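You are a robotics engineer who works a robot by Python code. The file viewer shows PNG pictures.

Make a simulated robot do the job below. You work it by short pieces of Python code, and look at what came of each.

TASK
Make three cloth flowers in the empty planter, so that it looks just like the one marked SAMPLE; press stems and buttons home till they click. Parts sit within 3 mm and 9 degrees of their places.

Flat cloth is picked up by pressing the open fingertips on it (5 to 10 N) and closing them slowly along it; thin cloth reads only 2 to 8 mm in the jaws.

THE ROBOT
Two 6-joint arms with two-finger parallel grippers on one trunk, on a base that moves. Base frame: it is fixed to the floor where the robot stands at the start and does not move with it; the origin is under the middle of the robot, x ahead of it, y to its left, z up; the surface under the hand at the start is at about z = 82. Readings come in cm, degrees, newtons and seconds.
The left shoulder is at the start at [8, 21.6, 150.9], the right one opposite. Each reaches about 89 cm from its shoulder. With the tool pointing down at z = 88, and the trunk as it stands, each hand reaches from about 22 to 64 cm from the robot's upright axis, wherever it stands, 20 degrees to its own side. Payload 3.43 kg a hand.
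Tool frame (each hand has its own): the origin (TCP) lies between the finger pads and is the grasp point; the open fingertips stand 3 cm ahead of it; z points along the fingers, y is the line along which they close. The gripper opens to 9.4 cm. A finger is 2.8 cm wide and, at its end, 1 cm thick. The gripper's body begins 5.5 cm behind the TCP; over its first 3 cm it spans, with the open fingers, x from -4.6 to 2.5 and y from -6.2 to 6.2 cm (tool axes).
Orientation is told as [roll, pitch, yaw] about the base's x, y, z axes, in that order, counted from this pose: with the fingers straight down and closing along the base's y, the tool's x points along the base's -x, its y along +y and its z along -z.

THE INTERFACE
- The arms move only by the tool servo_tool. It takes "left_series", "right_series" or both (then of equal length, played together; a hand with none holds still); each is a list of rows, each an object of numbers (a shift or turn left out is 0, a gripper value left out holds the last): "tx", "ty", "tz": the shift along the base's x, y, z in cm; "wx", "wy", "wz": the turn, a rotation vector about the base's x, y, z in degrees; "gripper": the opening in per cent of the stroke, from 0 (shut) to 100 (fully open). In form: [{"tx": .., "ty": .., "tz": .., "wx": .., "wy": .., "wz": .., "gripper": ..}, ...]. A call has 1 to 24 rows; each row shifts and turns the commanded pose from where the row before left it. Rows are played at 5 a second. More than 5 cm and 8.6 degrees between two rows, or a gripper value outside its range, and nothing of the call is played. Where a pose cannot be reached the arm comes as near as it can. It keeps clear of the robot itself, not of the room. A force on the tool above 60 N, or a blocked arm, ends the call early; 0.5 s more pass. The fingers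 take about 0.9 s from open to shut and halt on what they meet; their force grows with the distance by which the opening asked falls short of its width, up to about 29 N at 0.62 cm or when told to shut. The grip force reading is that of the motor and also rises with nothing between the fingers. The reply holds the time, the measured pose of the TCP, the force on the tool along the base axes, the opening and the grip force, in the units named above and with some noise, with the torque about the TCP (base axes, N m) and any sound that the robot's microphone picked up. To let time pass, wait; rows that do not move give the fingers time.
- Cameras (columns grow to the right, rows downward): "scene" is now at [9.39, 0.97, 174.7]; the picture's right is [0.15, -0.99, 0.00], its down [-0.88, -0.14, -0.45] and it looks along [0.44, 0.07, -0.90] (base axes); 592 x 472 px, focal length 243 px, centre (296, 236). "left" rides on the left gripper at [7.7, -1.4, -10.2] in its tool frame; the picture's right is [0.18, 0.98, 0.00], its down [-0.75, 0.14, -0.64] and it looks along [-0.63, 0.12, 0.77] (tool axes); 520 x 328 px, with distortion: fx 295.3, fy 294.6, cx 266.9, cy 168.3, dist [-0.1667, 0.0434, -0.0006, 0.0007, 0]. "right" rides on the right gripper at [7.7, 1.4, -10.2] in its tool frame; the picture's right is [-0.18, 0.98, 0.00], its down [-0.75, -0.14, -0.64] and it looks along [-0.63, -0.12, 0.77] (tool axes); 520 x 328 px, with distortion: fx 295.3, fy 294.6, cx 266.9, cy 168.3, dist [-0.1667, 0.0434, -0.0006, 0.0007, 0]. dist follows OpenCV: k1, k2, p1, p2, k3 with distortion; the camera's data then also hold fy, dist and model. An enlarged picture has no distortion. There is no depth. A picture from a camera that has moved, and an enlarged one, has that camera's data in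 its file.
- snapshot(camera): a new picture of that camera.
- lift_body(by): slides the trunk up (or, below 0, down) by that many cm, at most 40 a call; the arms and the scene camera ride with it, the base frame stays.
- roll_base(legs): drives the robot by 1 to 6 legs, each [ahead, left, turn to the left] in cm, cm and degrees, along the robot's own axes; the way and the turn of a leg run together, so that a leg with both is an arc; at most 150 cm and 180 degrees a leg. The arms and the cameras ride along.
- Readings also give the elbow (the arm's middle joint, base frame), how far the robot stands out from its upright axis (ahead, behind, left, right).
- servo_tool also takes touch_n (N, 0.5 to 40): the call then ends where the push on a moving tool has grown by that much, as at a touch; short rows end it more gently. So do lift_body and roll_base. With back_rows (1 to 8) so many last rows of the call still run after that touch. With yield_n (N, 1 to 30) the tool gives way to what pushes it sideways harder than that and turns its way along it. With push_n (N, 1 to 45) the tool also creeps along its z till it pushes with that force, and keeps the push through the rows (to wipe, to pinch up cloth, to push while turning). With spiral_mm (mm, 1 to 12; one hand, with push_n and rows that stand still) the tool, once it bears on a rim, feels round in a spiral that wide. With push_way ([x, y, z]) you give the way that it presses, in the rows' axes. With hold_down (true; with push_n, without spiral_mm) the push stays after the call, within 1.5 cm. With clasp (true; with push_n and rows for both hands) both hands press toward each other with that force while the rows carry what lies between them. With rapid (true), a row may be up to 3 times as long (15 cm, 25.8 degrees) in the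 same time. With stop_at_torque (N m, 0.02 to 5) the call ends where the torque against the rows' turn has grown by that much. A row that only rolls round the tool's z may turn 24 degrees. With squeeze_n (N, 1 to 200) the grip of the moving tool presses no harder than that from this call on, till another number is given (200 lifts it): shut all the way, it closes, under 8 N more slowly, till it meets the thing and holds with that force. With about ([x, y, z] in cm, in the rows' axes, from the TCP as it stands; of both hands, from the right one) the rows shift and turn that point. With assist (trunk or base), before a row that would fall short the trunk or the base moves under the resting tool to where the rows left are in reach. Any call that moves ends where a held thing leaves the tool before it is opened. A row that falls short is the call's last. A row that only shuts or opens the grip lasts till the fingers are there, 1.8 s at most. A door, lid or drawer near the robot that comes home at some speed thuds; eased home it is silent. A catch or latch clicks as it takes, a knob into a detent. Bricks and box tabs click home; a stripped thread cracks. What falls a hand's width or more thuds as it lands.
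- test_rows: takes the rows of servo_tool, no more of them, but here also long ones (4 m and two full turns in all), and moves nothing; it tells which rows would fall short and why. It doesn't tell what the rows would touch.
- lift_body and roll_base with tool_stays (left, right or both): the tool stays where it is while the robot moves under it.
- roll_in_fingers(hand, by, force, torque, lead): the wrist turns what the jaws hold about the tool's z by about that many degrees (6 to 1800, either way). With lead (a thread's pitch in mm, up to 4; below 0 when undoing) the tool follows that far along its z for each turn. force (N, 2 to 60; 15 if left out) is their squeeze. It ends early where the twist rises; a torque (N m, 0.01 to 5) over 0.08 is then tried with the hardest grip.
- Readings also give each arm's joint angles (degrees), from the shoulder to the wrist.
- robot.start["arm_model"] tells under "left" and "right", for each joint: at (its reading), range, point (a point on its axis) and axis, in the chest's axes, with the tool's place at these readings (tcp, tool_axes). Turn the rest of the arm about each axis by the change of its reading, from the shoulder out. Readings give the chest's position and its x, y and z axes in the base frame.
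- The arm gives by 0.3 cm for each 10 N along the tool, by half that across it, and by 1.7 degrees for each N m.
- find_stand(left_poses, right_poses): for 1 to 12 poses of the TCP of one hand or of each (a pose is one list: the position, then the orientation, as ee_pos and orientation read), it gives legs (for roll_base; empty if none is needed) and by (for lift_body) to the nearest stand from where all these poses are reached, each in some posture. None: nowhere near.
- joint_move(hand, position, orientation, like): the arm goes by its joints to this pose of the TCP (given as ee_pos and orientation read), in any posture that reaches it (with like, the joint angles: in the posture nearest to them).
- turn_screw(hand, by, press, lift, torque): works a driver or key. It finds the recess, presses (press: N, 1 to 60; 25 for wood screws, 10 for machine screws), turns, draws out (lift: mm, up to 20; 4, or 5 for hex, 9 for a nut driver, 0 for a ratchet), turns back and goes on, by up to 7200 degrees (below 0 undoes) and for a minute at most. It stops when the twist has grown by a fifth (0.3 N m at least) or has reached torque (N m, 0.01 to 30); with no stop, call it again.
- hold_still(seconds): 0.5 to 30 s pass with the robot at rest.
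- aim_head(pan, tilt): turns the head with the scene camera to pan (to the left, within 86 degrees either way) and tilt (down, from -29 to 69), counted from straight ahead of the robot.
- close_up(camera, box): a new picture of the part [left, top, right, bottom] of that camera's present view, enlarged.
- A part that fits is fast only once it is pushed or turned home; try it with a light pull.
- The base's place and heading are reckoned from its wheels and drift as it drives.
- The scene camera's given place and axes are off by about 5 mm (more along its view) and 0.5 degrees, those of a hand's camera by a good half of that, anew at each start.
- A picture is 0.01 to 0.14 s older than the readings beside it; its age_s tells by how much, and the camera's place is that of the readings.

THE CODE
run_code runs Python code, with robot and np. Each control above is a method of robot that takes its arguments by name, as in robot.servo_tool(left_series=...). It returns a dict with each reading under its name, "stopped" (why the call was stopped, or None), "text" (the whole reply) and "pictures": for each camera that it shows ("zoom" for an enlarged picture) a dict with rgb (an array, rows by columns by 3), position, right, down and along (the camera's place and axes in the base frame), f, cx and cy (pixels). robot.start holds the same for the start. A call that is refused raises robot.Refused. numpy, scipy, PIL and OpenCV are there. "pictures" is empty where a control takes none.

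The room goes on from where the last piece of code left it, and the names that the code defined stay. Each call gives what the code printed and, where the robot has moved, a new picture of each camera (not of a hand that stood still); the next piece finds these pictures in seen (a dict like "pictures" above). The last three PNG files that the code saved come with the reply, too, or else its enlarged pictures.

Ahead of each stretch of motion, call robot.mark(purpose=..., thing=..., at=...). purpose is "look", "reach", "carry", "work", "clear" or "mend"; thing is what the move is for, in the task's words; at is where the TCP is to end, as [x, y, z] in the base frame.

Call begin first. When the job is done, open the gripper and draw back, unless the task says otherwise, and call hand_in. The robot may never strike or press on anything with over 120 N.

Request:
begin()

```text
The code runs in /workdir/runs/start0.
time_s: 0.0
left_ee_pos: [55.72, 34.09, 99.99]
left_orientation: [0.0, 0.1, 0.0]
left_force: [0.0, 0.8, -1.0]
left_moment: [-0.01, 0.04, -0.01]
left_opening: 9.39
left_grasp_force: 0.1
left_joint angles: [14.7, 22.7, 0.0, 76.9, 0.0, -99.6, -14.7]
left_elbow: [25.11, 25.71, 118.93]
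right_ee_pos: [65.41, -5.87, 118.65]
right_orientation: [0.0, -0.2, 0.0]
right_force: [0.2, -0.1, 0.1]
right_moment: [-0.03, 0.03, 0.02]
right_opening: 9.4
right_grasp_force: 0.1
right_joint angles: [-15.3, 47.1, 0.0, 68.3, 0.0, -115.2, 15.3]
right_elbow: [35.88, -14.12, 128.78]
trunk travel left (down, up): [-84.0, 0.0]
robot x, y, heading: [-0.41, -0.44, 0.2]
stands out: [70.1, 33.2, 40.3, 30.4]
chest position: [0.05, -0.09, 150.92]
chest axes: [[1.0, 0.0, -0.0003], [0.0, 1.0, -0.0001], [0.0003, 0.0001, 1.0]]
head pan, tilt: [8.7, 63.5]
at 0 s; pictures: scene, right, left
```

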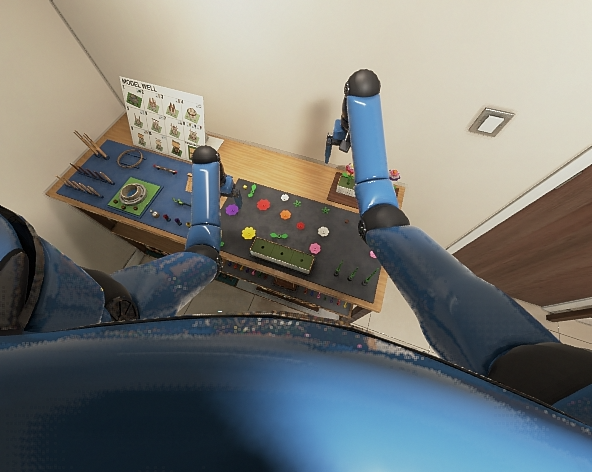

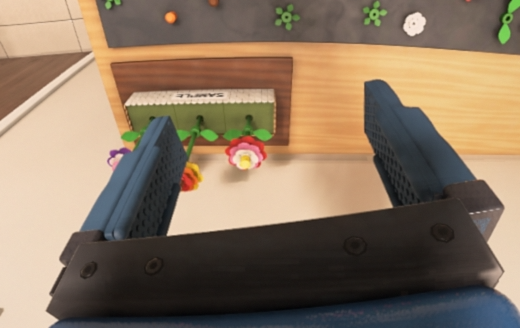

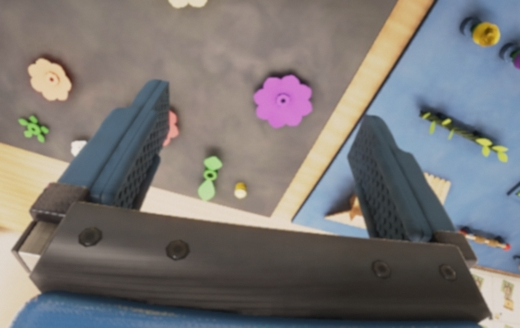

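```python
from PIL import Image
import json
print(robot.start.keys())
for k,v in robot.start['pictures'].items():
    print(k,{a:b for a,b in v.items() if a!='rgb'})
print(robot.start['arm_model'])
def zoom(cam,box,name=None):
    r=robot.close_up(camera=cam,box=box)
    p=r['pictures']['zoom']
    if name: Image.fromarray(p['rgb']).save(name)
    return p
z1=zoom('scene',[210,160,400,310],'a.png')
z2=zoom('scene',[320,150,420,230],'b.png')
z3=zoom('right',[95,50,305,210],'c.png')
print({a:b for a,b in z1.items() if a!='rgb'}, z1['rgb'].shape)
```

```text
dict_keys(['stopped', 'text', 'time_s', 'left_ee_pos', 'left_orientation', 'left_force', 'left_moment', 'left_opening', 'left_grasp_force', 'left_joint angles', 'left_elbow', 'right_ee_pos', 'right_orientation', 'right_force', 'right_moment', 'right_opening', 'right_grasp_force', 'right_joint angles', 'right_elbow', 'trunk travel left (down, up)', 'robot x, y, heading', 'stands out', 'chest position', 'chest axes', 'head pan, tilt', 'pictures', 'arm_model'])
scene {'position': array([  9.39,   0.97, 174.7 ]), 'right': array([ 0.1508, -0.9886,  0.    ]), 'down': array([-0.8849, -0.135 , -0.4458]), 'along': array([ 0.4407,  0.0672, -0.8951]), 'f': 242.8, 'cx': 296.0, 'cy': 236.0, 'age_s': 0.042}
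right {'position': array([ 57.63,  -4.51, 128.78]), 'right': array([0.1836, 0.983 , 0.0014]), 'down': array([ 0.752 , -0.1414,  0.6438]), 'along': array([ 0.6331, -0.1171, -0.7651]), 'f': 295.3, 'cx': 266.9, 'cy': 168.3, 'fy': 294.6, 'dist': array([-0.1667,  0.0434, -0.0006,  0.0007,  0.    ]), 'model': 'radial', 'age_s': 0.029}
left {'position': array([ 48.27,  32.52, 110.15]), 'right': array([-1.839e-01,  9.829e-01,  2.000e-04]), 'down': array([0.7539, 0.1409, 0.6418]), 'along': array([ 0.6308,  0.1183, -0.7669]), 'f': 295.3, 'cx': 266.9, 'cy': 168.3, 'fy': 294.6, 'dist': array([-0.1667,  0.0434, -0.0006,  0.0007,  0.    ]), 'model': 'radial', 'age_s': 0.03}
{'left': {'at': [14.71, 22.72, 0.0, 76.87, 0.0, -99.59, -14.71], 'range': [[-107.0, 107.0], [-66.0, 124.0], [0.0, 0.0], [2.0, 147.0], [-164.0, 164.0], [-115.0, 115.0], [-172.0, 172.0]], 'point': [[7.95, 21.55, 10.21], [7.95, 21.55, 0.02], [12.02, 22.62, -10.0], [24.8, 25.98, -31.97], [35.09, 28.68, -33.93], [55.68, 34.09, -30.32], [55.69, 34.09, -37.32]], 'axis': [[-0.0003, -0.0001, 1.0], [0.254, -0.9672, 0.0], [0.0, 0.0, 0.0], [0.254, -0.9672, 0.0], [-0.9536, -0.2504, -0.1669], [0.254, -0.9672, 0.0], [-0.0003, -0.0001, 1.0]], 'slides': [False, False, False, False, False, False, False], 'tcp': [55.69, 34.09, -50.82], 'tool_axes': [[-1.0, 0.0, -0.0003], [0.0, 1.0, 0.0001], [0.0003, 0.0001, -1.0]]}, 'right': {'at': [-15.32, 47.05, 0.0, 68.3, -0.01, -115.16, 15.29], 'range': [[-107.0, 107.0], [-66.0, 124.0], [0.0, 0.0], [2.0, 147.0], [-164.0, 164.0], [-115.0, 115.0], [-172.0, 172.0]], 'point': [[7.95, -21.57, 10.21], [7.95, -21.57, 0.02], [15.63, -19.47, -7.38], [35.98, -13.9, -21.95], [46.37, -11.05, -20.94], [65.18, -5.9, -11.69], [65.21, -5.89, -18.69]], 'axis': [[0.0003, 0.0001, -1.0], [0.2642, -0.9645, 0.0], [0.0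, 0.0, 0.0], [0.2642, -0.9645, 0.0], [0.8715, 0.2387, 0.4285], [0.2641, -0.9645, 0.0002], [0.0035, 0.0008, -1.0]], 'slides': [False, False, False, False, False, False, False], 'tcp': [65.26, -5.88, -32.19], 'tool_axes': [[-1.0, -0.0003, -0.0035], [-0.0003, 1.0, 0.0008], [0.0035, 0.0008, -1.0]]}}
{'position': array([  9.39,   0.97, 174.7 ]), 'right': array([ 0.1508, -0.9886,  0.    ]), 'down': array([-0.8849, -0.135 , -0.4458]), 'along': array([ 0.4407,  0.0672, -0.8951]), 'f': 756.4, 'cx': 268.0, 'cy': 239.1, 'age_s': 0.042} (472, 592, 3)
at 0 s; pictures: a.png, b.png, c.png
```

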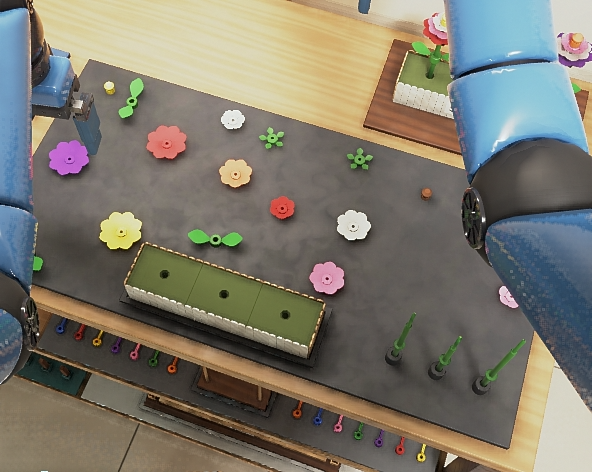

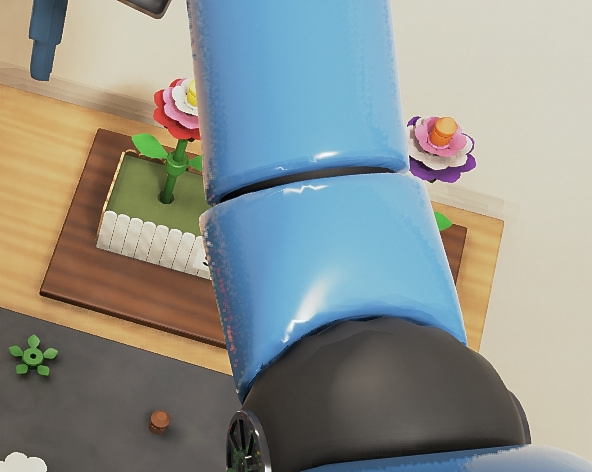

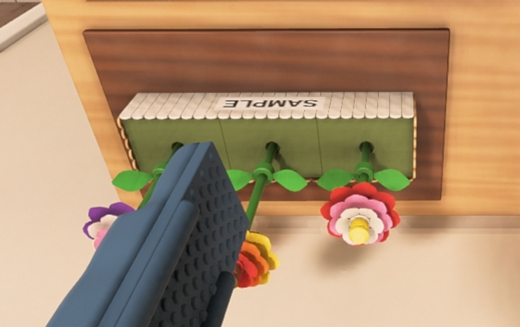

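```python
z4=zoom('right',[205,110,285,185],'a.png')
z5=zoom('left',[180,60,330,210],'b.png')
z6=zoom('scene',[320,235,400,300],'c.png')
```

```text
at 0 s; pictures: a.png, b.png, c.png
```

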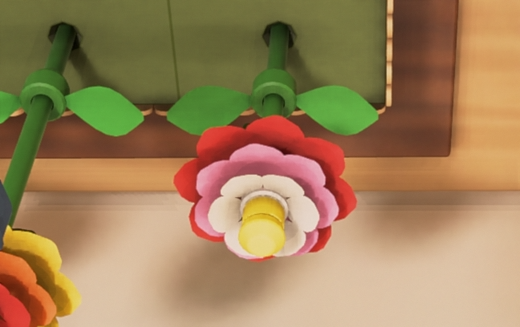

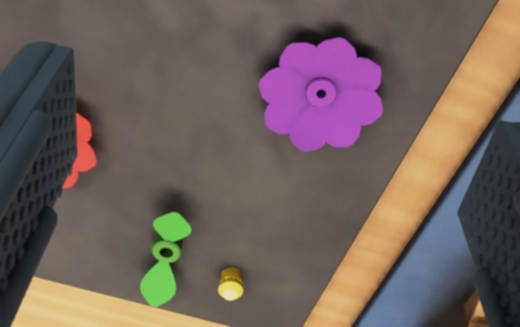

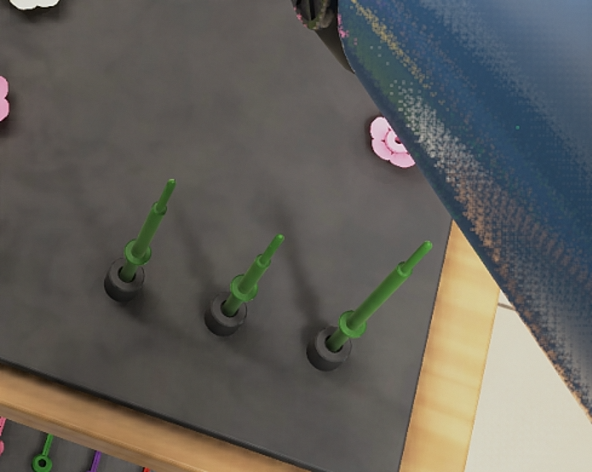

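```python
z7=zoom('scene',[215,175,310,250],'a.png')
z8=zoom('scene',[270,180,365,255],'b.png')
z9=zoom('scene',[230,215,330,290],'c.png')
```

```text
at 0 s; pictures: a.png, b.png, c.png
```

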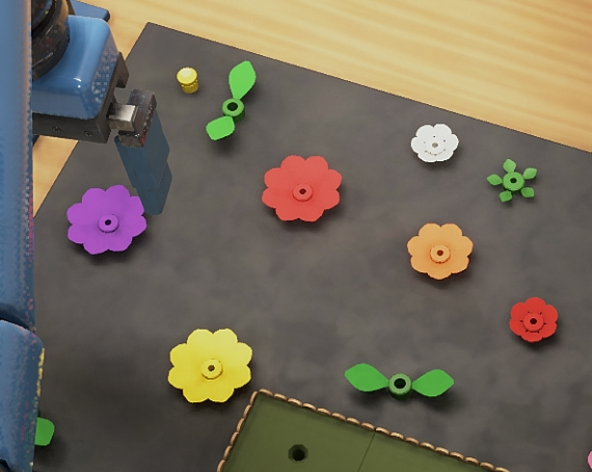

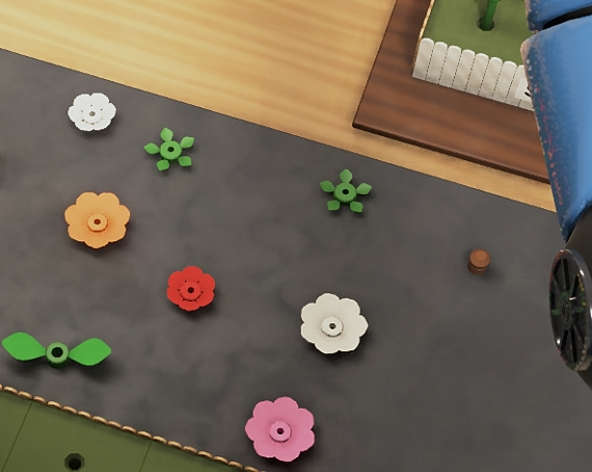

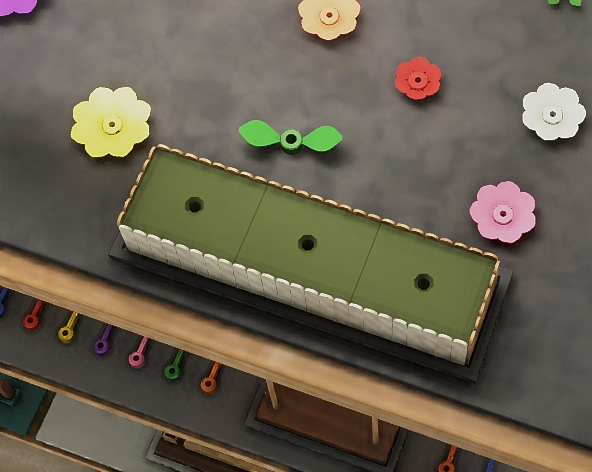

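```python
import cv2
from scipy.spatial.transform import Rotation as Rot
np.set_printoptions(precision=2,suppress=True,linewidth=150)
def ray(p,u,v):
    if 'dist' in p and p['dist'] is not None:
        K=np.array([[p['f'],0,p['cx']],[0,p.get('fy',p['f']),p['cy']],[0,0,1]])
        x,y=cv2.undistortPointsIter(np.array([[[u,v]]],float),K,np.array(p['dist']),None,None,(3,50,1e-9))[0,0]
    else:
        x=(u-p['cx'])/p['f']; y=(v-p['cy'])/p.get('fy',p['f'])
    d=np.array(p['along'])+x*np.array(p['right'])+y*np.array(p['down'])
    return np.array(p['position'],float),d/np.linalg.norm(d)
def onz(p,u,v,z):
    o,d=ray(p,u,v); return o+d*(z-o[2])/d[2]
def proj(p,X):
    X=np.array(X,float)-p['position']
    x=X@p['right']/(X@p['along']); y=X@p['down']/(X@p['along'])
    if 'dist' in p and p['dist'] is not None:
        k1,k2,p1,p2,k3=p['dist']; r2=x*x+y*y; s=1+k1*r2+k2*r2*r2+k3*r2**3
        x,y=x*s+2*p1*x*y+p2*(r2+2*x*x), y*s+p1*(r2+2*y*y)+2*p2*x*y
    return np.array([p['cx']+p['f']*x,p['cy']+p.get('fy',p['f'])*y]).T
def tri(*obs):
    A=np.zeros((3,3));b=np.zeros(3);R=[]
    for p,u,v in obs:
        o,d=ray(p,u,v);M=np.eye(3)-np.outer(d,d);A+=M;b+=M@o;R.append((M,o))
    X=np.linalg.solve(A,b)
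    return X,[round(float(np.linalg.norm(M@(X-o))),2) for M,o in R]
for n,p,u,v,z in [('purple',z7,108,222,83),('ybut',z7,187,77,83.5),('leaf1',z7,233,107,83),('redL',z7,302,191,83),('whiteS',z7,435,145,83),('cal1',z7,513,180,83),('orangeM',z7,440,253,83),('redS',z7,533,321,83),('yellowL',z7,211,368,83),('leaf2',z7,400,383,83),('cal2',z8,345,191,83),('brown',z8,479,259,83.5),('whiteM',z8,332,326,83),('pinkM',z8,280,431,83),('h1',z9,194,205,86),('h2',z9,307,243,86),('h3',z9,423,282,86),('s1',z6,124,280,84),('s2',z6,226,313,84),('s3',z6,329,347,84),('pinkS',z6,399,143,83)]:
    print(n,onz(p,u,v,z))
print(tri((z7,108,222),(z5,321,93)),tri((z7,233,107),(z5,166,251)),tri((z7,187,75),(z5,231,290)))
print('sample hole',tri((z2,166,197),(z4,279,36)))
print('mat corners',onz(z1,90,60,82),onz(z1,509,448,82))
```

```text
purple [62.93 37.83 83.  ]
ybut [75.96 35.2  83.5 ]
leaf1 [74.14 31.32 83.  ]
redL [67.61 24.68 83.  ]
whiteS [73.03 15.86 83.  ]
cal1 [70.85  9.74 83.  ]
orangeM [63.96 13.93 83.  ]
redS [59.52  6.64 83.  ]
yellowL [52.61 27.78 83.  ]
leaf2 [53.42 14.86 83.  ]
cal2 [69.17 -3.15 83.  ]
brown [ 64.69 -12.87  83.5 ]
whiteM [58.2  -3.33 83.  ]
pinkM [49.9  -0.73 83.  ]
h1 [46.1  19.98 86.  ]
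h2 [44.53 11.96 86.  ]
h3 [42.96  3.94 86.  ]
s1 [ 40.33 -10.12  84.  ]
s2 [ 39.33 -15.59  84.  ]
s3 [ 38.31 -21.03  84.  ]
pinkS [ 50.94 -24.84  83.  ]
(array([59.27, 35.71, 88.47]), [0.43, 0.43]) (array([72.15, 30.39, 84.74]), [0.66, 0.66]) (array([74.8 , 34.42, 84.37]), [0.67, 0.67])
sample hole (array([ 78.49, -10.98,  91.69]), [0.03, 0.03])
mat corners [81.57 39.93 82.  ] [ 31.64 -24.98  82.  ]
at 0 s; pictures: none, as the robot has not moved
```

```python
def height(p,u,v,xy):
    o,d=ray(p,u,v); t=((np.array(xy[:2])-o[:2])@d[:2])/(d[:2]@d[:2]); return o+t*d
for b,c,s,t in [((124,275),(138,251),(160,206),(172,181)),((226,308),(243,286),(265,258),(281,235)),((329,342),(352,323),(405,270),(429,242))]:
    B=onz(z6,*b,84.5); print(B,height(z6,*c,B),height(z6,*s,B),height(z6,*t,B))
print('planter corner',onz(z9,467,362,82.5),height(z9,467,342,onz(z9,467,362,82.5)))
print('table edge',onz(z9,0,281,82),onz(z9,540,460,82))
print(robot.find_stand(left_poses=[[76,35,85.5,0,0,0],[46,20,104,0,0,0],[44.5,12,106,0,0,0]]))
print(robot.find_stand(left_poses=[[76,35,85.5,0,0,0],[46,20,104,0,0,0],[44.5,12,106,0,0,0]],right_poses=[[38.3,-21,96,0,0,0],[44.5,12,106,0,0,0],[69,-3,85.5,0,0,0]]))
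za=zoom('scene',[150,130,250,260],'a.png')
zb=zoom('left',[0,0,260,170],'b.png')
zc=zoom('right',[90,0,520,100],'c.png')
```

```text
[ 40.43 -10.03  84.5 ] [ 40.4  -10.14  88.62] [ 40.39 -10.15  95.29] [ 40.39 -10.14  98.62]
[ 39.44 -15.49  84.5 ] [ 39.4  -15.56  88.46] [ 39.35 -15.65  93.11] [ 39.35 -15.65  96.48]
[ 38.41 -20.9   84.5 ] [ 38.3  -21.06  88.46] [ 38.22 -21.15  97.25] [ 38.26 -21.1  101.03]
planter corner [39.12  0.37 82.5 ] [39.12  0.56 86.57]
table edge [40.16 32.8  82.  ] [33.46 -5.15 82.  ]
{'stopped': None, 'text': 'legs: None\nby: None', 'legs': None, 'by': None, 'pictures': {}}
{'stopped': None, 'text': 'legs: None\nby: None', 'legs': None, 'by': None, 'pictures': {}}
at 0 s; pictures: scene, a.png, b.png, c.png
```

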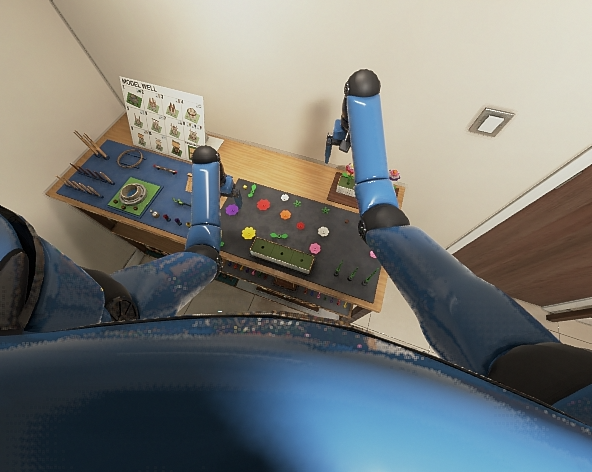

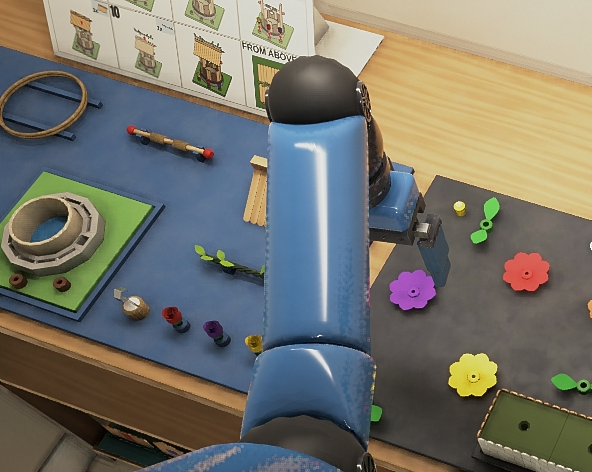

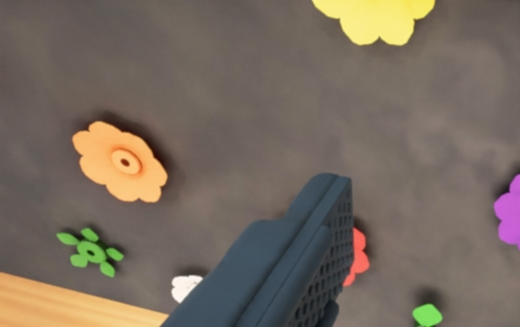

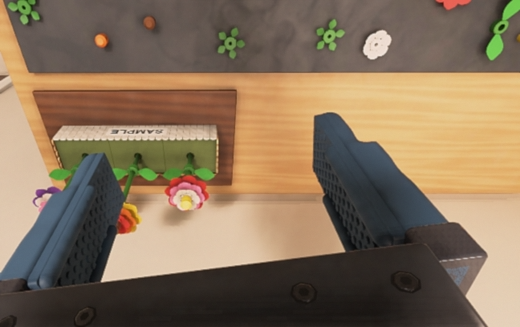

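```python
from scipy.optimize import least_squares
AM=robot.start['arm_model']
R0=np.diag([-1.,1,-1])
def Rof(o): return Rot.from_euler('xyz',o,degrees=True).as_matrix()@R0
def fk(h,q):
    m=AM[h]; p=np.array(m['tcp'],float); R=np.array(m['tool_axes'],float).T
    for i in range(6,-1,-1):
        ax=np.array(m['axis'][i],float)
        if np.linalg.norm(ax)<.5: continue
        r=Rot.from_rotvec(ax/np.linalg.norm(ax)*np.radians(q[i]-m['at'][i])).as_matrix()
        c=np.array(m['point'][i]); p=c+r@(p-c); R=r@R
    return p,R
def ik(h,p,R,q0=None):
    m=AM[h]; idx=[0,1,3,4,5,6]; rg=np.array(m['range'])[idx]
    q0=np.array(m['at'] if q0 is None else q0,float)
    def f(x):
        q=np.zeros(7); q[idx]=x; P,Q=fk(h,q)
        return np.r_[P-p,Rot.from_matrix(Q@R.T).as_rotvec()*30]
    s=least_squares(f,np.clip(q0[idx],rg[:,0]+1.1,rg[:,1]-1.1),bounds=(rg[:,0]+1,rg[:,1]-1))
    q=np.zeros(7); q[idx]=s.x
    return q,np.linalg.norm(s.fun)
for dz in [0,5,10,15,20,25]:
    out=[]
    for z in [85.5,100,106]:
        ok=[r for r in range(20,70,2) if ik('left',np.array([7.95+r,21.55,z-150.9+dz]),R0)[1]<0.05]
        out.append((z,(min(ok),max(ok)) if ok else None))
    print(dz,out)
```

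```text
0 [(85.5, (20, 50)), (100, (20, 60)), (106, (44, 62))]
5 [(85.5, (20, 54)), (100, (20, 62)), (106, (54, 64))]
10 [(85.5, (20, 58)), (100, (52, 64)), (106, (58, 66))]
15 [(85.5, (20, 60)), (100, (58, 66)), (106, (62, 66))]
20 [(85.5, (44, 62)), (100, (62, 66)), (106, (66, 68))]
25 [(85.5, (52, 64)), (100, (64, 68)), (106, (66, 68))]
at 0 s; pictures: none, as the robot has not moved
```

```python
zp=zoom('left',[243,72,323,132],'a.png')
zl=zoom('left',[185,150,265,205],'b.png')
zo=zoom('left',[5,50,125,150],'c.png')
```

```text
at 0 s; pictures: a.png, b.png, c.png
```

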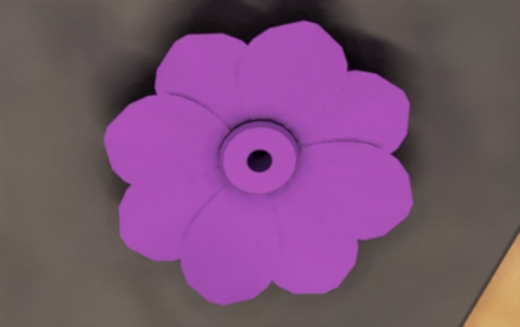

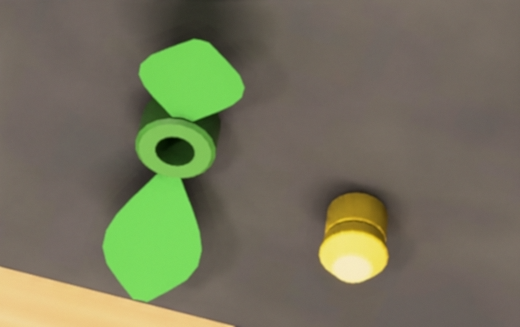

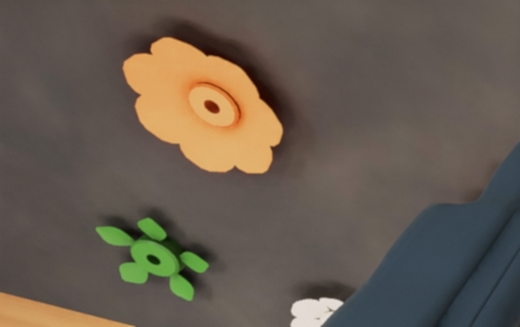

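```python
_=zoom('scene',[60,190,260,340],'a.png')
_=zoom('scene',[200,240,420,360],'b.png')
print(zp['f'],zl['f'])
P=onz(zp,260,160,82.8); d=(P-zp['position'])@zp['along']; print(P,d,'hub',75*d/zp['f'],'hole',26*d/zp['f'],'petal',308*d/zp['f'])
P=onz(zl,175,150,83.2); d=(P-zl['position'])@zl['along']; print(P,d,'hub',80*d/zl['f'],'hole',40*d/zl['f'],'button',68*d/zl['f'])
```

```text
1552.5 1726.6
[61.6  36.72 82.8 ] 29.880755510154437 hub 1.4435147589446589 hole 0.5004184497674817 petal 5.928033943399399
[72.8  30.07 83.2 ] 35.85451952065548 hub 1.6612774016288883 hole 0.8306387008144441 button 1.412085791384555
at 0 s; pictures: a.png, b.png
```

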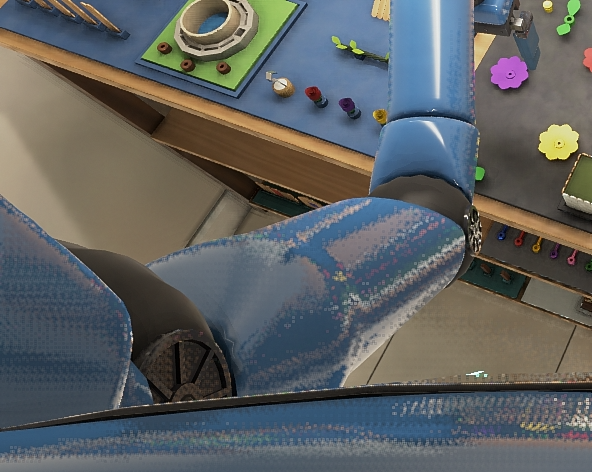

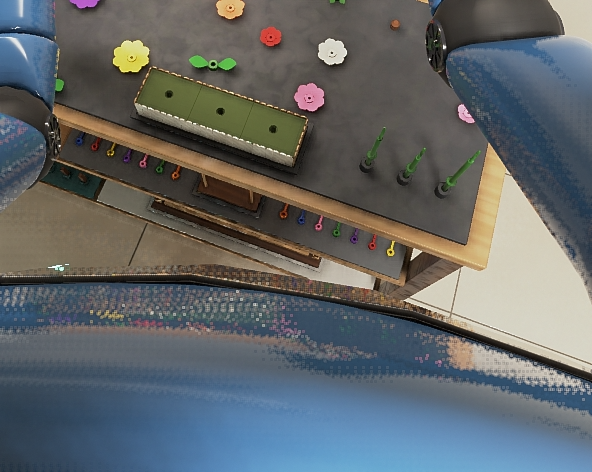

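```python
def st(r):
    print('t',r['time_s'],'stopped',r['stopped'])
    for h in ('left','right'):
        if h+'_ee_pos' in r: print(h,r[h+'_ee_pos'],r[h+'_orientation'],'F',r[h+'_force'],'open',r[h+'_opening'],'g',r[h+'_grasp_force'])
robot.mark(purpose='reach',thing='stems and flower parts',at=[68.0,1.0,118.6])
r=robot.roll_base(legs=[[1,18,-10]])
print(r['text'])
```

```text
time_s: 2.2
left_ee_pos: [63.44, 42.34, 99.84]
left_orientation: [-0.1, 0.0, -10.1]
left_force: [0.2, 0.2, -0.6]
left_moment: [-0.02, -0.04, -0.01]
left_opening: 9.39
left_grasp_force: 0.0
left_joint angles: [14.7, 22.7, 0.0, 76.8, 0.0, -99.6, -14.7]
left_elbow: [31.55, 39.91, 118.89]
right_ee_pos: [65.95, 1.48, 118.61]
right_orientation: [-0.1, -0.2, -10.1]
right_force: [0.4, 0.6, 0.0]
right_moment: [0.0, 0.05, -0.01]
right_opening: 9.4
right_grasp_force: 0.1
right_joint angles: [-15.3, 47.1, 0.0, 68.3, 0.0, -115.2, 15.3]
right_elbow: [35.8, -1.72, 128.92]
trunk travel left (down, up): [-84.0, 0.0]
robot x, y, heading: [2.67, 18.45, -10.2]
stands out: [70.2, 35.6, 40.5, 33.1]
chest position: [2.75, 18.71, 150.82]
chest axes: [[0.9846, -0.175, -0.0005], [0.175, 0.9846, -0.0015], [0.0008, 0.0014, 1.0]]
head pan, tilt: [8.7, 63.5]
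at 2 s; pictures: scene, right, left
```

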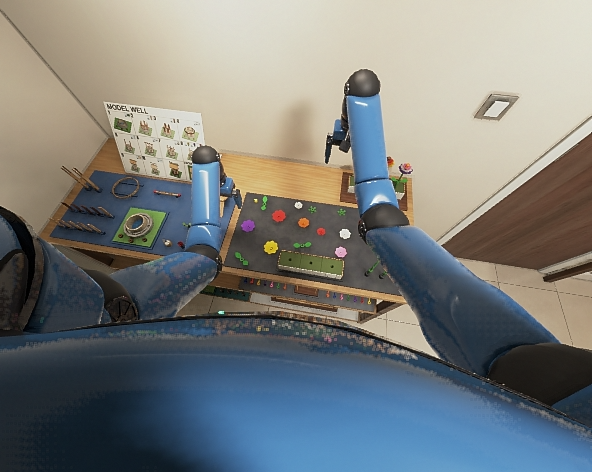

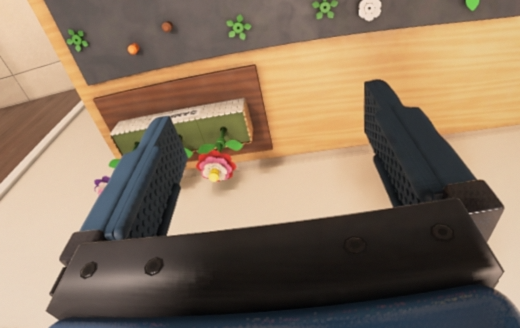

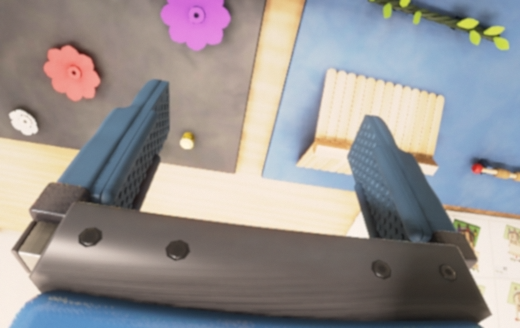

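```python
S1=zoom('scene',[225,180,325,280],'a.png')
S2=zoom('scene',[290,190,390,290],'b.png')
R1=zoom('right',[180,110,260,190],'c.png')
print('yellow button top',tri((z4,261,238),(R1,*np.array(R1['rgb'].shape[1::-1])*0.5)))
```

```text
yellow button top (array([ 78.59, -10.39,  99.54]), [1.9, 1.9])
at 2 s; pictures: a.png, b.png, c.png
```

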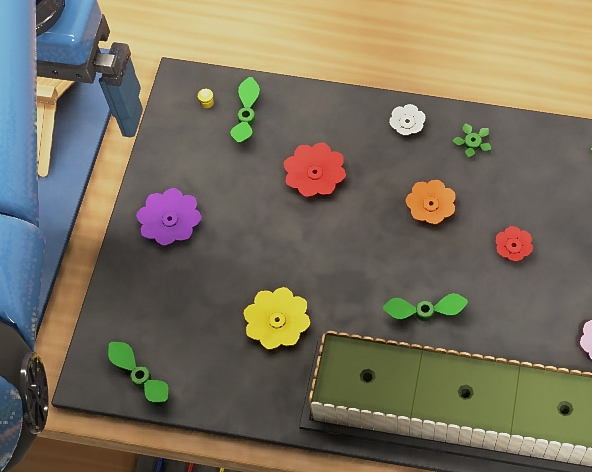

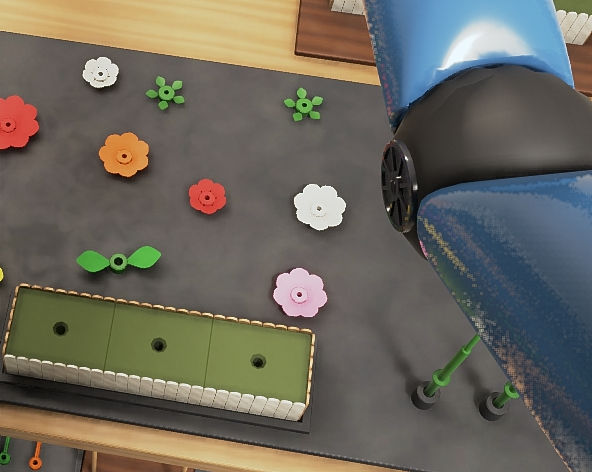

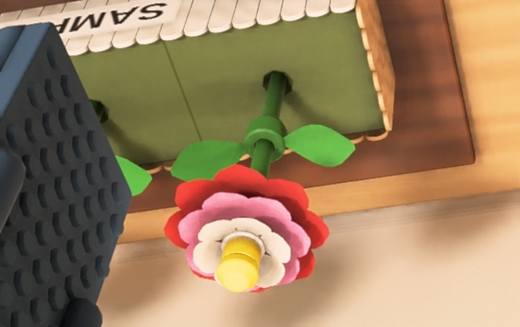

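```python
print('button top',tri((z4,261,238),(R1,236,275)),'hole',tri((z4,279,36),(R1,277,83)),'leaf',tri((z4,273,100),(R1,263,142)))
for n,a,b in [('purple',(z7,108,222),(S1,169,218)),('yellow',(z7,211,368),(S1,277,320)),('red',(z7,302,191),(S1,315,171)),('h2',(z9,307,243),(S1,465,392))]:
    print(n,tri(a,b))
HEAD=-10.1
cH,sH=np.cos(np.radians(HEAD)),np.sin(np.radians(HEAD))
NV=np.array([cH,sH,0]); LV=np.array([-sH,cH,0]); UP=np.array([0,0,1.])
LOG=[]; LAST=dict(r)
def upd(r):
    LAST.update({k:v for k,v in r.items() if k!='pictures'}); return r
def pose(h): return np.array(LAST[h+'_ee_pos'],float),Rof(LAST[h+'_orientation'])
def ori(R): return Rot.from_matrix(R@R0).as_euler('xyz',degrees=True)
def tochest(p,R):
    C=np.array(LAST['chest axes'],float); c=np.array(LAST['chest position'],float)
    return C@(np.array(p)-c),C@R
def reach(h,p,o,dz=0):
    P,Q=tochest(np.array(p,float)-[0,0,dz],Rof(o)); q,e=ik(h,P,Q); return q.round(0),round(e,2)
for p,o in [([62,-15,110],[0,-20,-10]),([62,-15,100],[0,-35,-10]),([63,-15,96],[0,-42,-10]),([39.5,-15.5,104],[0,0,-10])]:
    print(p,o,reach('right',p,o),Rof(o)[:,2],p+Rof(o)@[7.7,1.4,-10.2])
```

```text
button top (array([ 80.31, -11.53,  99.94]), [0.03, 0.03]) hole (array([ 80.37, -11.54,  88.25]), [0.04, 0.04]) leaf (array([ 80.28, -11.53,  92.54]), [0.08, 0.08])
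purple (array([61.2 , 36.62, 86.01]), [0.03, 0.03])
yellow (array([51.17, 26.89, 86.05]), [0.01, 0.01])
red (array([65.38, 23.75, 86.58]), [0.04, 0.04])
h2 (array([43.31, 11.59, 89.03]), [0.02, 0.02])
[62, -15, 110] [0, -20, -10] (array([  1.,  25.,   0.,  89.,   1., -94.,  -1.]), np.float64(0.0)) [ 0.34 -0.06 -0.94] [ 51.68 -11.76 116.95]
[62, -15, 100] [0, -35, -10] (array([  2.,  14.,   0.,  83.,   1., -62.,  -2.]), np.float64(0.0)) [ 0.56 -0.1  -0.82] [ 50.27 -11.51 103.94]
[63, -15, 96] [0, -42, -10] (array([  1.,  13.,   0.,  74.,   1., -45.,  -2.]), np.float64(0.0)) [ 0.66 -0.12 -0.74] [ 50.89 -11.44  98.43]
[39.5, -15.5, 104] [0, 0, -10] (array([   9.,    1.,    0.,  114.,    0., -114.,   -9.]), np.float64(0.21)) [ 0.  0. -1.] [ 32.16 -12.78 114.2 ]
at 2 s; pictures: none, as the robot has not moved
```

```python
CAM={}
for h in ('left','right'):
    p=robot.start['pictures'][h]; P=np.array(robot.start[h+'_ee_pos']); R=Rof(robot.start[h+'_orientation'])
    CAM[h]=dict(t=R.T@(p['position']-P),R=R.T@np.array([p['right'],p['down'],p['along']]).T,base=p)
    print(h,CAM[h]['t'])
def simcam(h,P,R):
    c=CAM[h]; p=dict(c['base']); M=R@c['R']; p.update(position=np.array(P)+R@c['t'],right=M[:,0],down=M[:,1],along=M[:,2]); return p
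F1=np.array([80.3,-11.5,0]); FS=[F1+UP*98,F1-8.2*LV+UP*102.5,F1-16.4*LV+UP*100]
for P,o in [([62,-16,102],[0,-38,-10]),([60,-16,105],[0,-50,-10]),([60,-16,106],[0,-58,-10]),([57,-15.5,106],[0,-45,-10])]:
    c=simcam('right',P,Rof(o)); print(P,o,reach('right',P,o),c['position'],'wrist',P-20.5*Rof(o)[:,2])
    for F in FS: print('   ',proj(c,[F+3*LV,F-3*LV,F+2*UP,F-2*UP]).round(0).tolist())
```

```text
left [  7.47  -1.57 -10.15]
right [  7.74   1.36 -10.16]
[62, -16, 102] [0, -38, -10] (array([  3.,  13.,   0.,  86.,   2., -62.,  -3.]), np.float64(0.0)) [ 50.07 -12.52 105.24] wrist [ 49.57 -13.81 118.15]
    [[390.0, 145.0], [332.0, 153.0], [365.0, 168.0], [358.0, 130.0]]
    [[317.0, 199.0], [258.0, 207.0], [290.0, 223.0], [285.0, 184.0]]
    [[235.0, 186.0], [181.0, 193.0], [209.0, 208.0], [206.0, 171.0]]
[60, -16, 105] [0, -50, -10] (array([  4.,   5.,   0.,  97.,   4., -52.,  -5.]), np.float64(0.0)) [ 47.67 -12.45 105.6 ] wrist [ 44.53 -13.27 118.18]
    [[379.0, 84.0], [324.0, 92.0], [355.0, 106.0], [349.0, 71.0]]
    [[310.0, 136.0], [256.0, 144.0], [286.0, 159.0], [280.0, 122.0]]
    [[233.0, 125.0], [183.0, 134.0], [210.0, 147.0], [205.0, 112.0]]
[60, -16, 106] [0, -58, -10] (array([  4.,   3.,   0.,  98.,   5., -42.,  -6.]), np.float64(0.0)) [ 47.71 -12.45 104.81] wrist [ 42.88 -12.98 116.86]
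    [[376.0, 48.0], [320.0, 56.0], [351.0, 71.0], [345.0, 33.0]]
    [[306.0, 102.0], [250.0, 111.0], [281.0, 125.0], [275.0, 88.0]]
    [[227.0, 92.0], [175.0, 102.0], [204.0, 114.0], [198.0, 79.0]]
[57, -15.5, 106] [0, -45, -10] (array([  4.,   3.,   0., 104.,   3., -62.,  -4.]), np.float64(0.0)) [ 44.77 -11.96 107.71] wrist [ 42.72 -12.98 120.5 ]
    [[373.0, 100.0], [324.0, 108.0], [351.0, 120.0], [346.0, 88.0]]
    [[311.0, 147.0], [261.0, 154.0], [288.0, 167.0], [284.0, 134.0]]
    [[241.0, 137.0], [195.0, 144.0], [219.0, 156.0], [216.0, 125.0]]
at 2 s; pictures: none, as the robot has not moved
```

```python
from scipy.interpolate import CubicSpline, PchipInterpolator
def rows_for(h,wps,grip=None,vmax=4.0,wmax=7.5,n=None,start=None,ease=True,gfrac=(0,1)):
    """wps: list of (pos,R or euler or None)"""
    P0,Q0=pose(h) if start is None else start
    Ps=[P0];Vs=[np.zeros(3)]
    for p,o in wps:
        Ps.append(np.array(p,float))
        if o is None: Vs.append(Vs[-1])
        else:
            R=np.array(o,float); R=Rof(R) if R.ndim==1 else R
            Vs.append(Rot.from_matrix(R@Q0.T).as_rotvec())
    Ps=np.array(Ps);Vs=np.array(Vs)
    seg=np.maximum(np.maximum(np.linalg.norm(np.diff(Ps,axis=0),axis=1)/vmax,np.degrees(np.linalg.norm(np.diff(Vs,axis=0),axis=1))/wmax),1e-3)
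    s=np.r_[0,np.cumsum(seg)]
    X=np.c_[Ps,Vs]
    f=PchipInterpolator(s,X) if len(s)>2 else (lambda t: X[0]+np.outer(t/s[-1],X[1]-X[0]))
    N=n or max(1,int(np.ceil(s[-1]*(1.3 if ease else 1))))
    while True:
        u=np.linspace(0,1,N+1)
        if ease: u=0.5*u+0.5*(3*u**2-2*u**3)
        Y=f(u*s[-1]); rows=[]; ok=True
        for i in range(N):
            d=Y[i+1,:3]-Y[i,:3]; w=np.degrees((Rot.from_rotvec(Y[i+1,3:])*Rot.from_rotvec(Y[i,3:]).inv()).as_rotvec())
            if np.linalg.norm(d)>4.9 or np.linalg.norm(w)>8.5: ok=False
            rows.append(dict(tx=float(d[0]),ty=float(d[1]),tz=float(d[2]),wx=float(w[0]),wy=float(w[1]),wz=float(w[2])))
        if ok: break
        N+=1
    if grip is not None:
        rows[min(N-1,int(gfrac[0]*N))]['gripper']=float(np.clip(grip/9.4*100,0,100))
    return rows
def play(h,rows,**kw):
    r=None
    for i in range(0,len(rows),24):
        r=upd(robot.servo_tool(**{h+'_series':rows[i:i+24]},**kw))
        if r['stopped']: break
    return r
def go(h,wps,grip=None,vmax=4.0,wmax=7.5,n=None,ease=True,gfrac=(0,1),show=True,**kw):
    rows=rows_for(h,wps,grip,vmax,wmax,n,ease=ease,gfrac=gfrac)
    r=play(h,rows,**kw)
    if show: sh(h,r)
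    return r
def sh(h,r):
    print('t',r['time_s'],h,r[h+'_ee_pos'],r[h+'_orientation'],'F',r[h+'_force'],'open',r[h+'_opening'],'g',r[h+'_grasp_force'],'chest',r['chest position'],'STOP:'+str(r['stopped']) if r['stopped'] else '',[ (k,v) for k,v in r.items() if 'sound' in k or 'heard' in k or 'micro' in k])
robot.mark(purpose='look',thing='SAMPLE planter',at=[60,-16,105.5])
r=go('right',[([60,-16,105.5],[0,-56,-10])])
print(r['text'])
V1=r['pictures']['right']
```

```text
t 5.4 right [59.95, -16.12, 105.54] [-0.1, -56.0, -10.1] F [0.3, 0.0, 0.1] open 9.4 g 0.1 chest [2.74, 18.47, 150.81]  []
time_s: 5.4
left_ee_pos: [63.53, 42.14, 99.99]
left_orientation: [0.0, 0.0, -10.1]
left_force: [0.6, -0.3, 0.0]
left_moment: [0.03, 0.0, -0.05]
left_opening: 9.39
left_grasp_force: 0.0
left_joint angles: [14.7, 22.7, 0.0, 76.8, 0.0, -99.6, -14.7]
left_elbow: [31.55, 39.91, 118.89]
right_ee_pos: [59.95, -16.12, 105.54]
right_orientation: [-0.1, -56.0, -10.1]
right_force: [0.3, 0.0, 0.1]
right_moment: [0.02, 0.01, -0.01]
right_opening: 9.4
right_grasp_force: 0.1
right_joint angles: [3.5, 3.0, 0.0, 97.6, 4.1, -44.7, -4.9]
right_elbow: [12.37, -5.43, 114.8]
right joints allow a turn about the tool's z of: [170.0, -160.0]
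trunk travel left (down, up): [-84.0, 0.0]
robot x, y, heading: [2.66, 18.43, -10.2]
stands out: [65.7, 35.6, 40.3, 33.1]
chest position: [2.74, 18.47, 150.81]
chest axes: [[0.9845, -0.1753, -0.0002], [0.1753, 0.9845, 0.0], [0.0002, 0.0, 1.0]]
head pan, tilt: [8.7, 63.5]
Traceback (most recent call last):
  File "code13", line 48, in <module>
    V1=r['pictures']['right']
       ~~~~~~~~~~~~~^^^^^^^^^
KeyError: 'right'
at 5 s; pictures: scene, right
```

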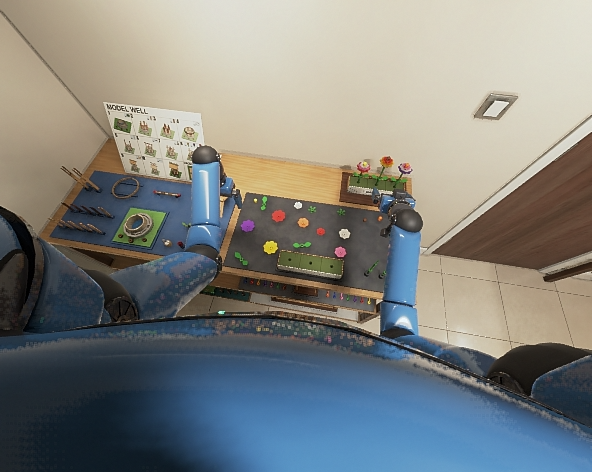

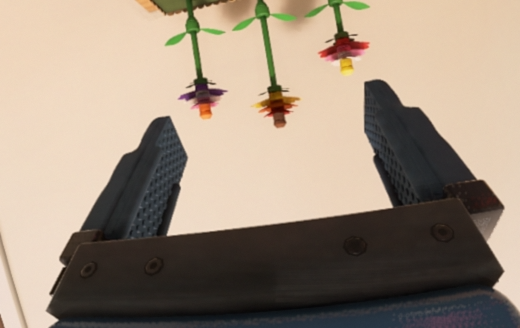

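```python
V1=seen['right']
def zoomr(cam,box,name=None,rot=False):
    p=zoom(cam,box)
    if name: Image.fromarray(p['rgb'][::-1,::-1] if rot else p['rgb']).save(name)
    return p
VA=zoomr('right',[305,25,385,80],'a.png')
VB=zoomr('right',[235,78,315,133],'b.png')
VC=zoomr('right',[163,70,243,125],'c.png')
```

```text
at 5 s; pictures: a.png, b.png, c.png
```

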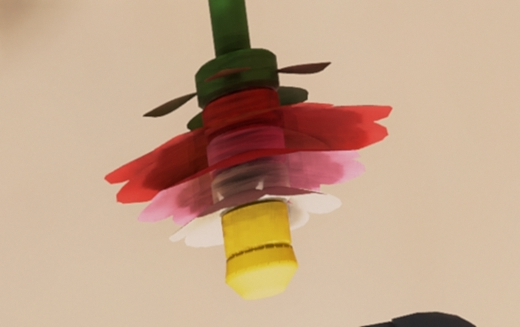

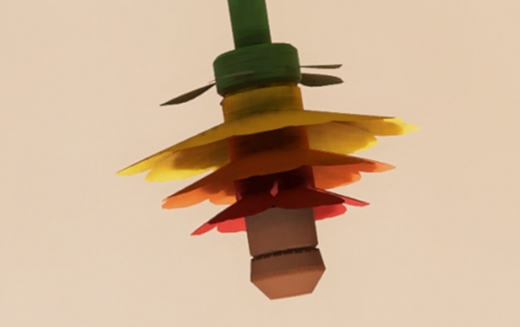

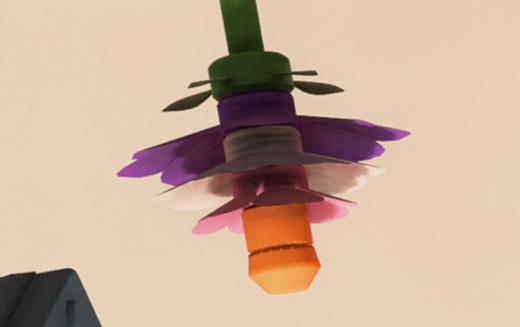

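```python
VD=zoomr('right',[150,0,390,135],'a.png')
SA=zoomr('scene',[340,145,420,210],'b.png')
SB=zoomr('scene',[352,148,418,182],'c.png')
```

```text
at 5 s; pictures: a.png, b.png, c.png
```

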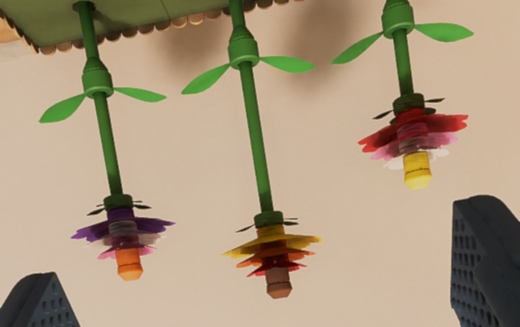

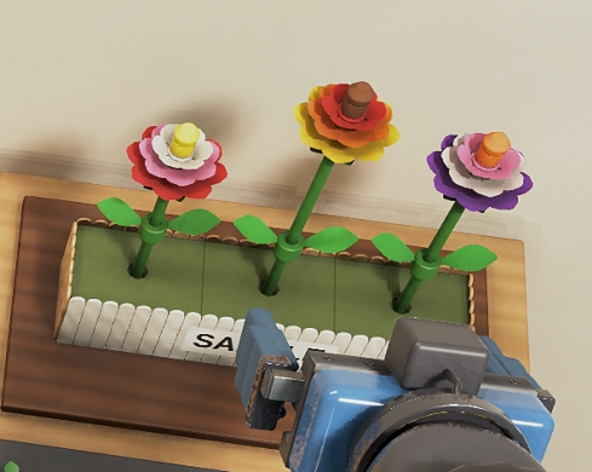

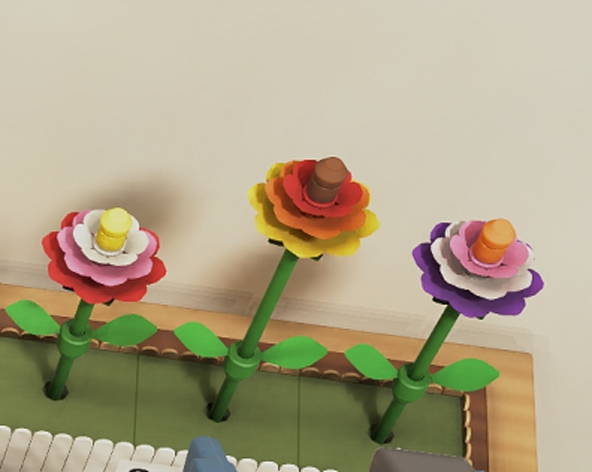

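```python
TOP=[tri((VA,264,293),(SB,116,214)),tri((VB,291,295),(SB,332,163)),tri((VC,287,289),(SB,499,226))]
print(TOP, tri((z4,261,240),(VA,264,293)))
def topview(p,c,size=8,n=400):
    # top view: up = away from robot (NV), right = -LV
    g=(np.arange(n)-n/2+.5)*size/n
    X=np.array(c)[None,None]+(-LV)[None,None]*g[None,:,None]+(-NV)[None,None]*g[:,None,None]
    uv=proj(p,X.reshape(-1,3)).reshape(n,n,2).astype(np.float32)
    return cv2.remap(p['rgb'],uv[...,0],uv[...,1],cv2.INTER_CUBIC)
for V,T,pts in [(VA,TOP[0][0],dict(calbot=(235,58),caltop=(239,92),butbot=(255,208),top=(264,293),rim=(248,146))),(VB,TOP[1][0],dict(calbot=(256,52),caltop=(260,89),butbot=(281,212),top=(291,295),rim=(268,150))),(VC,TOP[2][0],dict(calbot=(250,59),caltop=(253,95),butbot=(274,207),top=(287,289),rim=(264,154)))]:
    print({k:round(height(V,*uv,T)[2],2) for k,uv in pts.items()})
for T,uv in zip(TOP,[[(399,33),(397,10)],[(244,64),(241,40)],[(98,94),(94,70)]]):
    print('leaf',[height(VD,*a,T[0]) for a in uv])
ims=[]
for T in TOP:
    ims.append(np.vstack([topview(SB,T[0]-UP*d) for d in (2.2,1.6,1.2)]))
Image.fromarray(np.hstack(ims)).save('a.png')
T=np.array([80.31,-11.53,99.94])
Image.fromarray(np.hstack([topview(z4,T-UP*d) for d in (2.2,1.6,1.2)])).save('b.png')
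```

```text
[(array([ 82.44, -11.99,  99.09]), [0.26, 0.26]), (array([ 80.86, -20.14, 103.79]), [0.08, 0.08]), (array([ 79.37, -28.32, 101.3 ]), [0.1, 0.1])] (array([ 81.  , -11.76,  99.21]), [0.03, 0.03])
{'calbot': np.float64(94.11), 'caltop': np.float64(94.81), 'butbot': np.float64(97.21), 'top': np.float64(98.98), 'rim': np.float64(95.93)}
{'calbot': np.float64(98.99), 'caltop': np.float64(99.71), 'butbot': np.float64(102.13), 'top': np.float64(103.76), 'rim': np.float64(100.9)}
{'calbot': np.float64(96.55), 'caltop': np.float64(97.28), 'butbot': np.float64(99.6), 'top': np.float64(101.32), 'rim': np.float64(98.5)}
leaf [array([ 82.44, -11.79,  90.78]), array([ 82.44, -11.75,  89.6 ])]
leaf [array([ 80.86, -20.14,  90.75]), array([ 80.86, -20.11,  89.48])]
leaf [array([ 79.29, -28.47,  90.76]), array([ 79.3 , -28.46,  89.44])]
at 5 s; pictures: a.png, b.png
```

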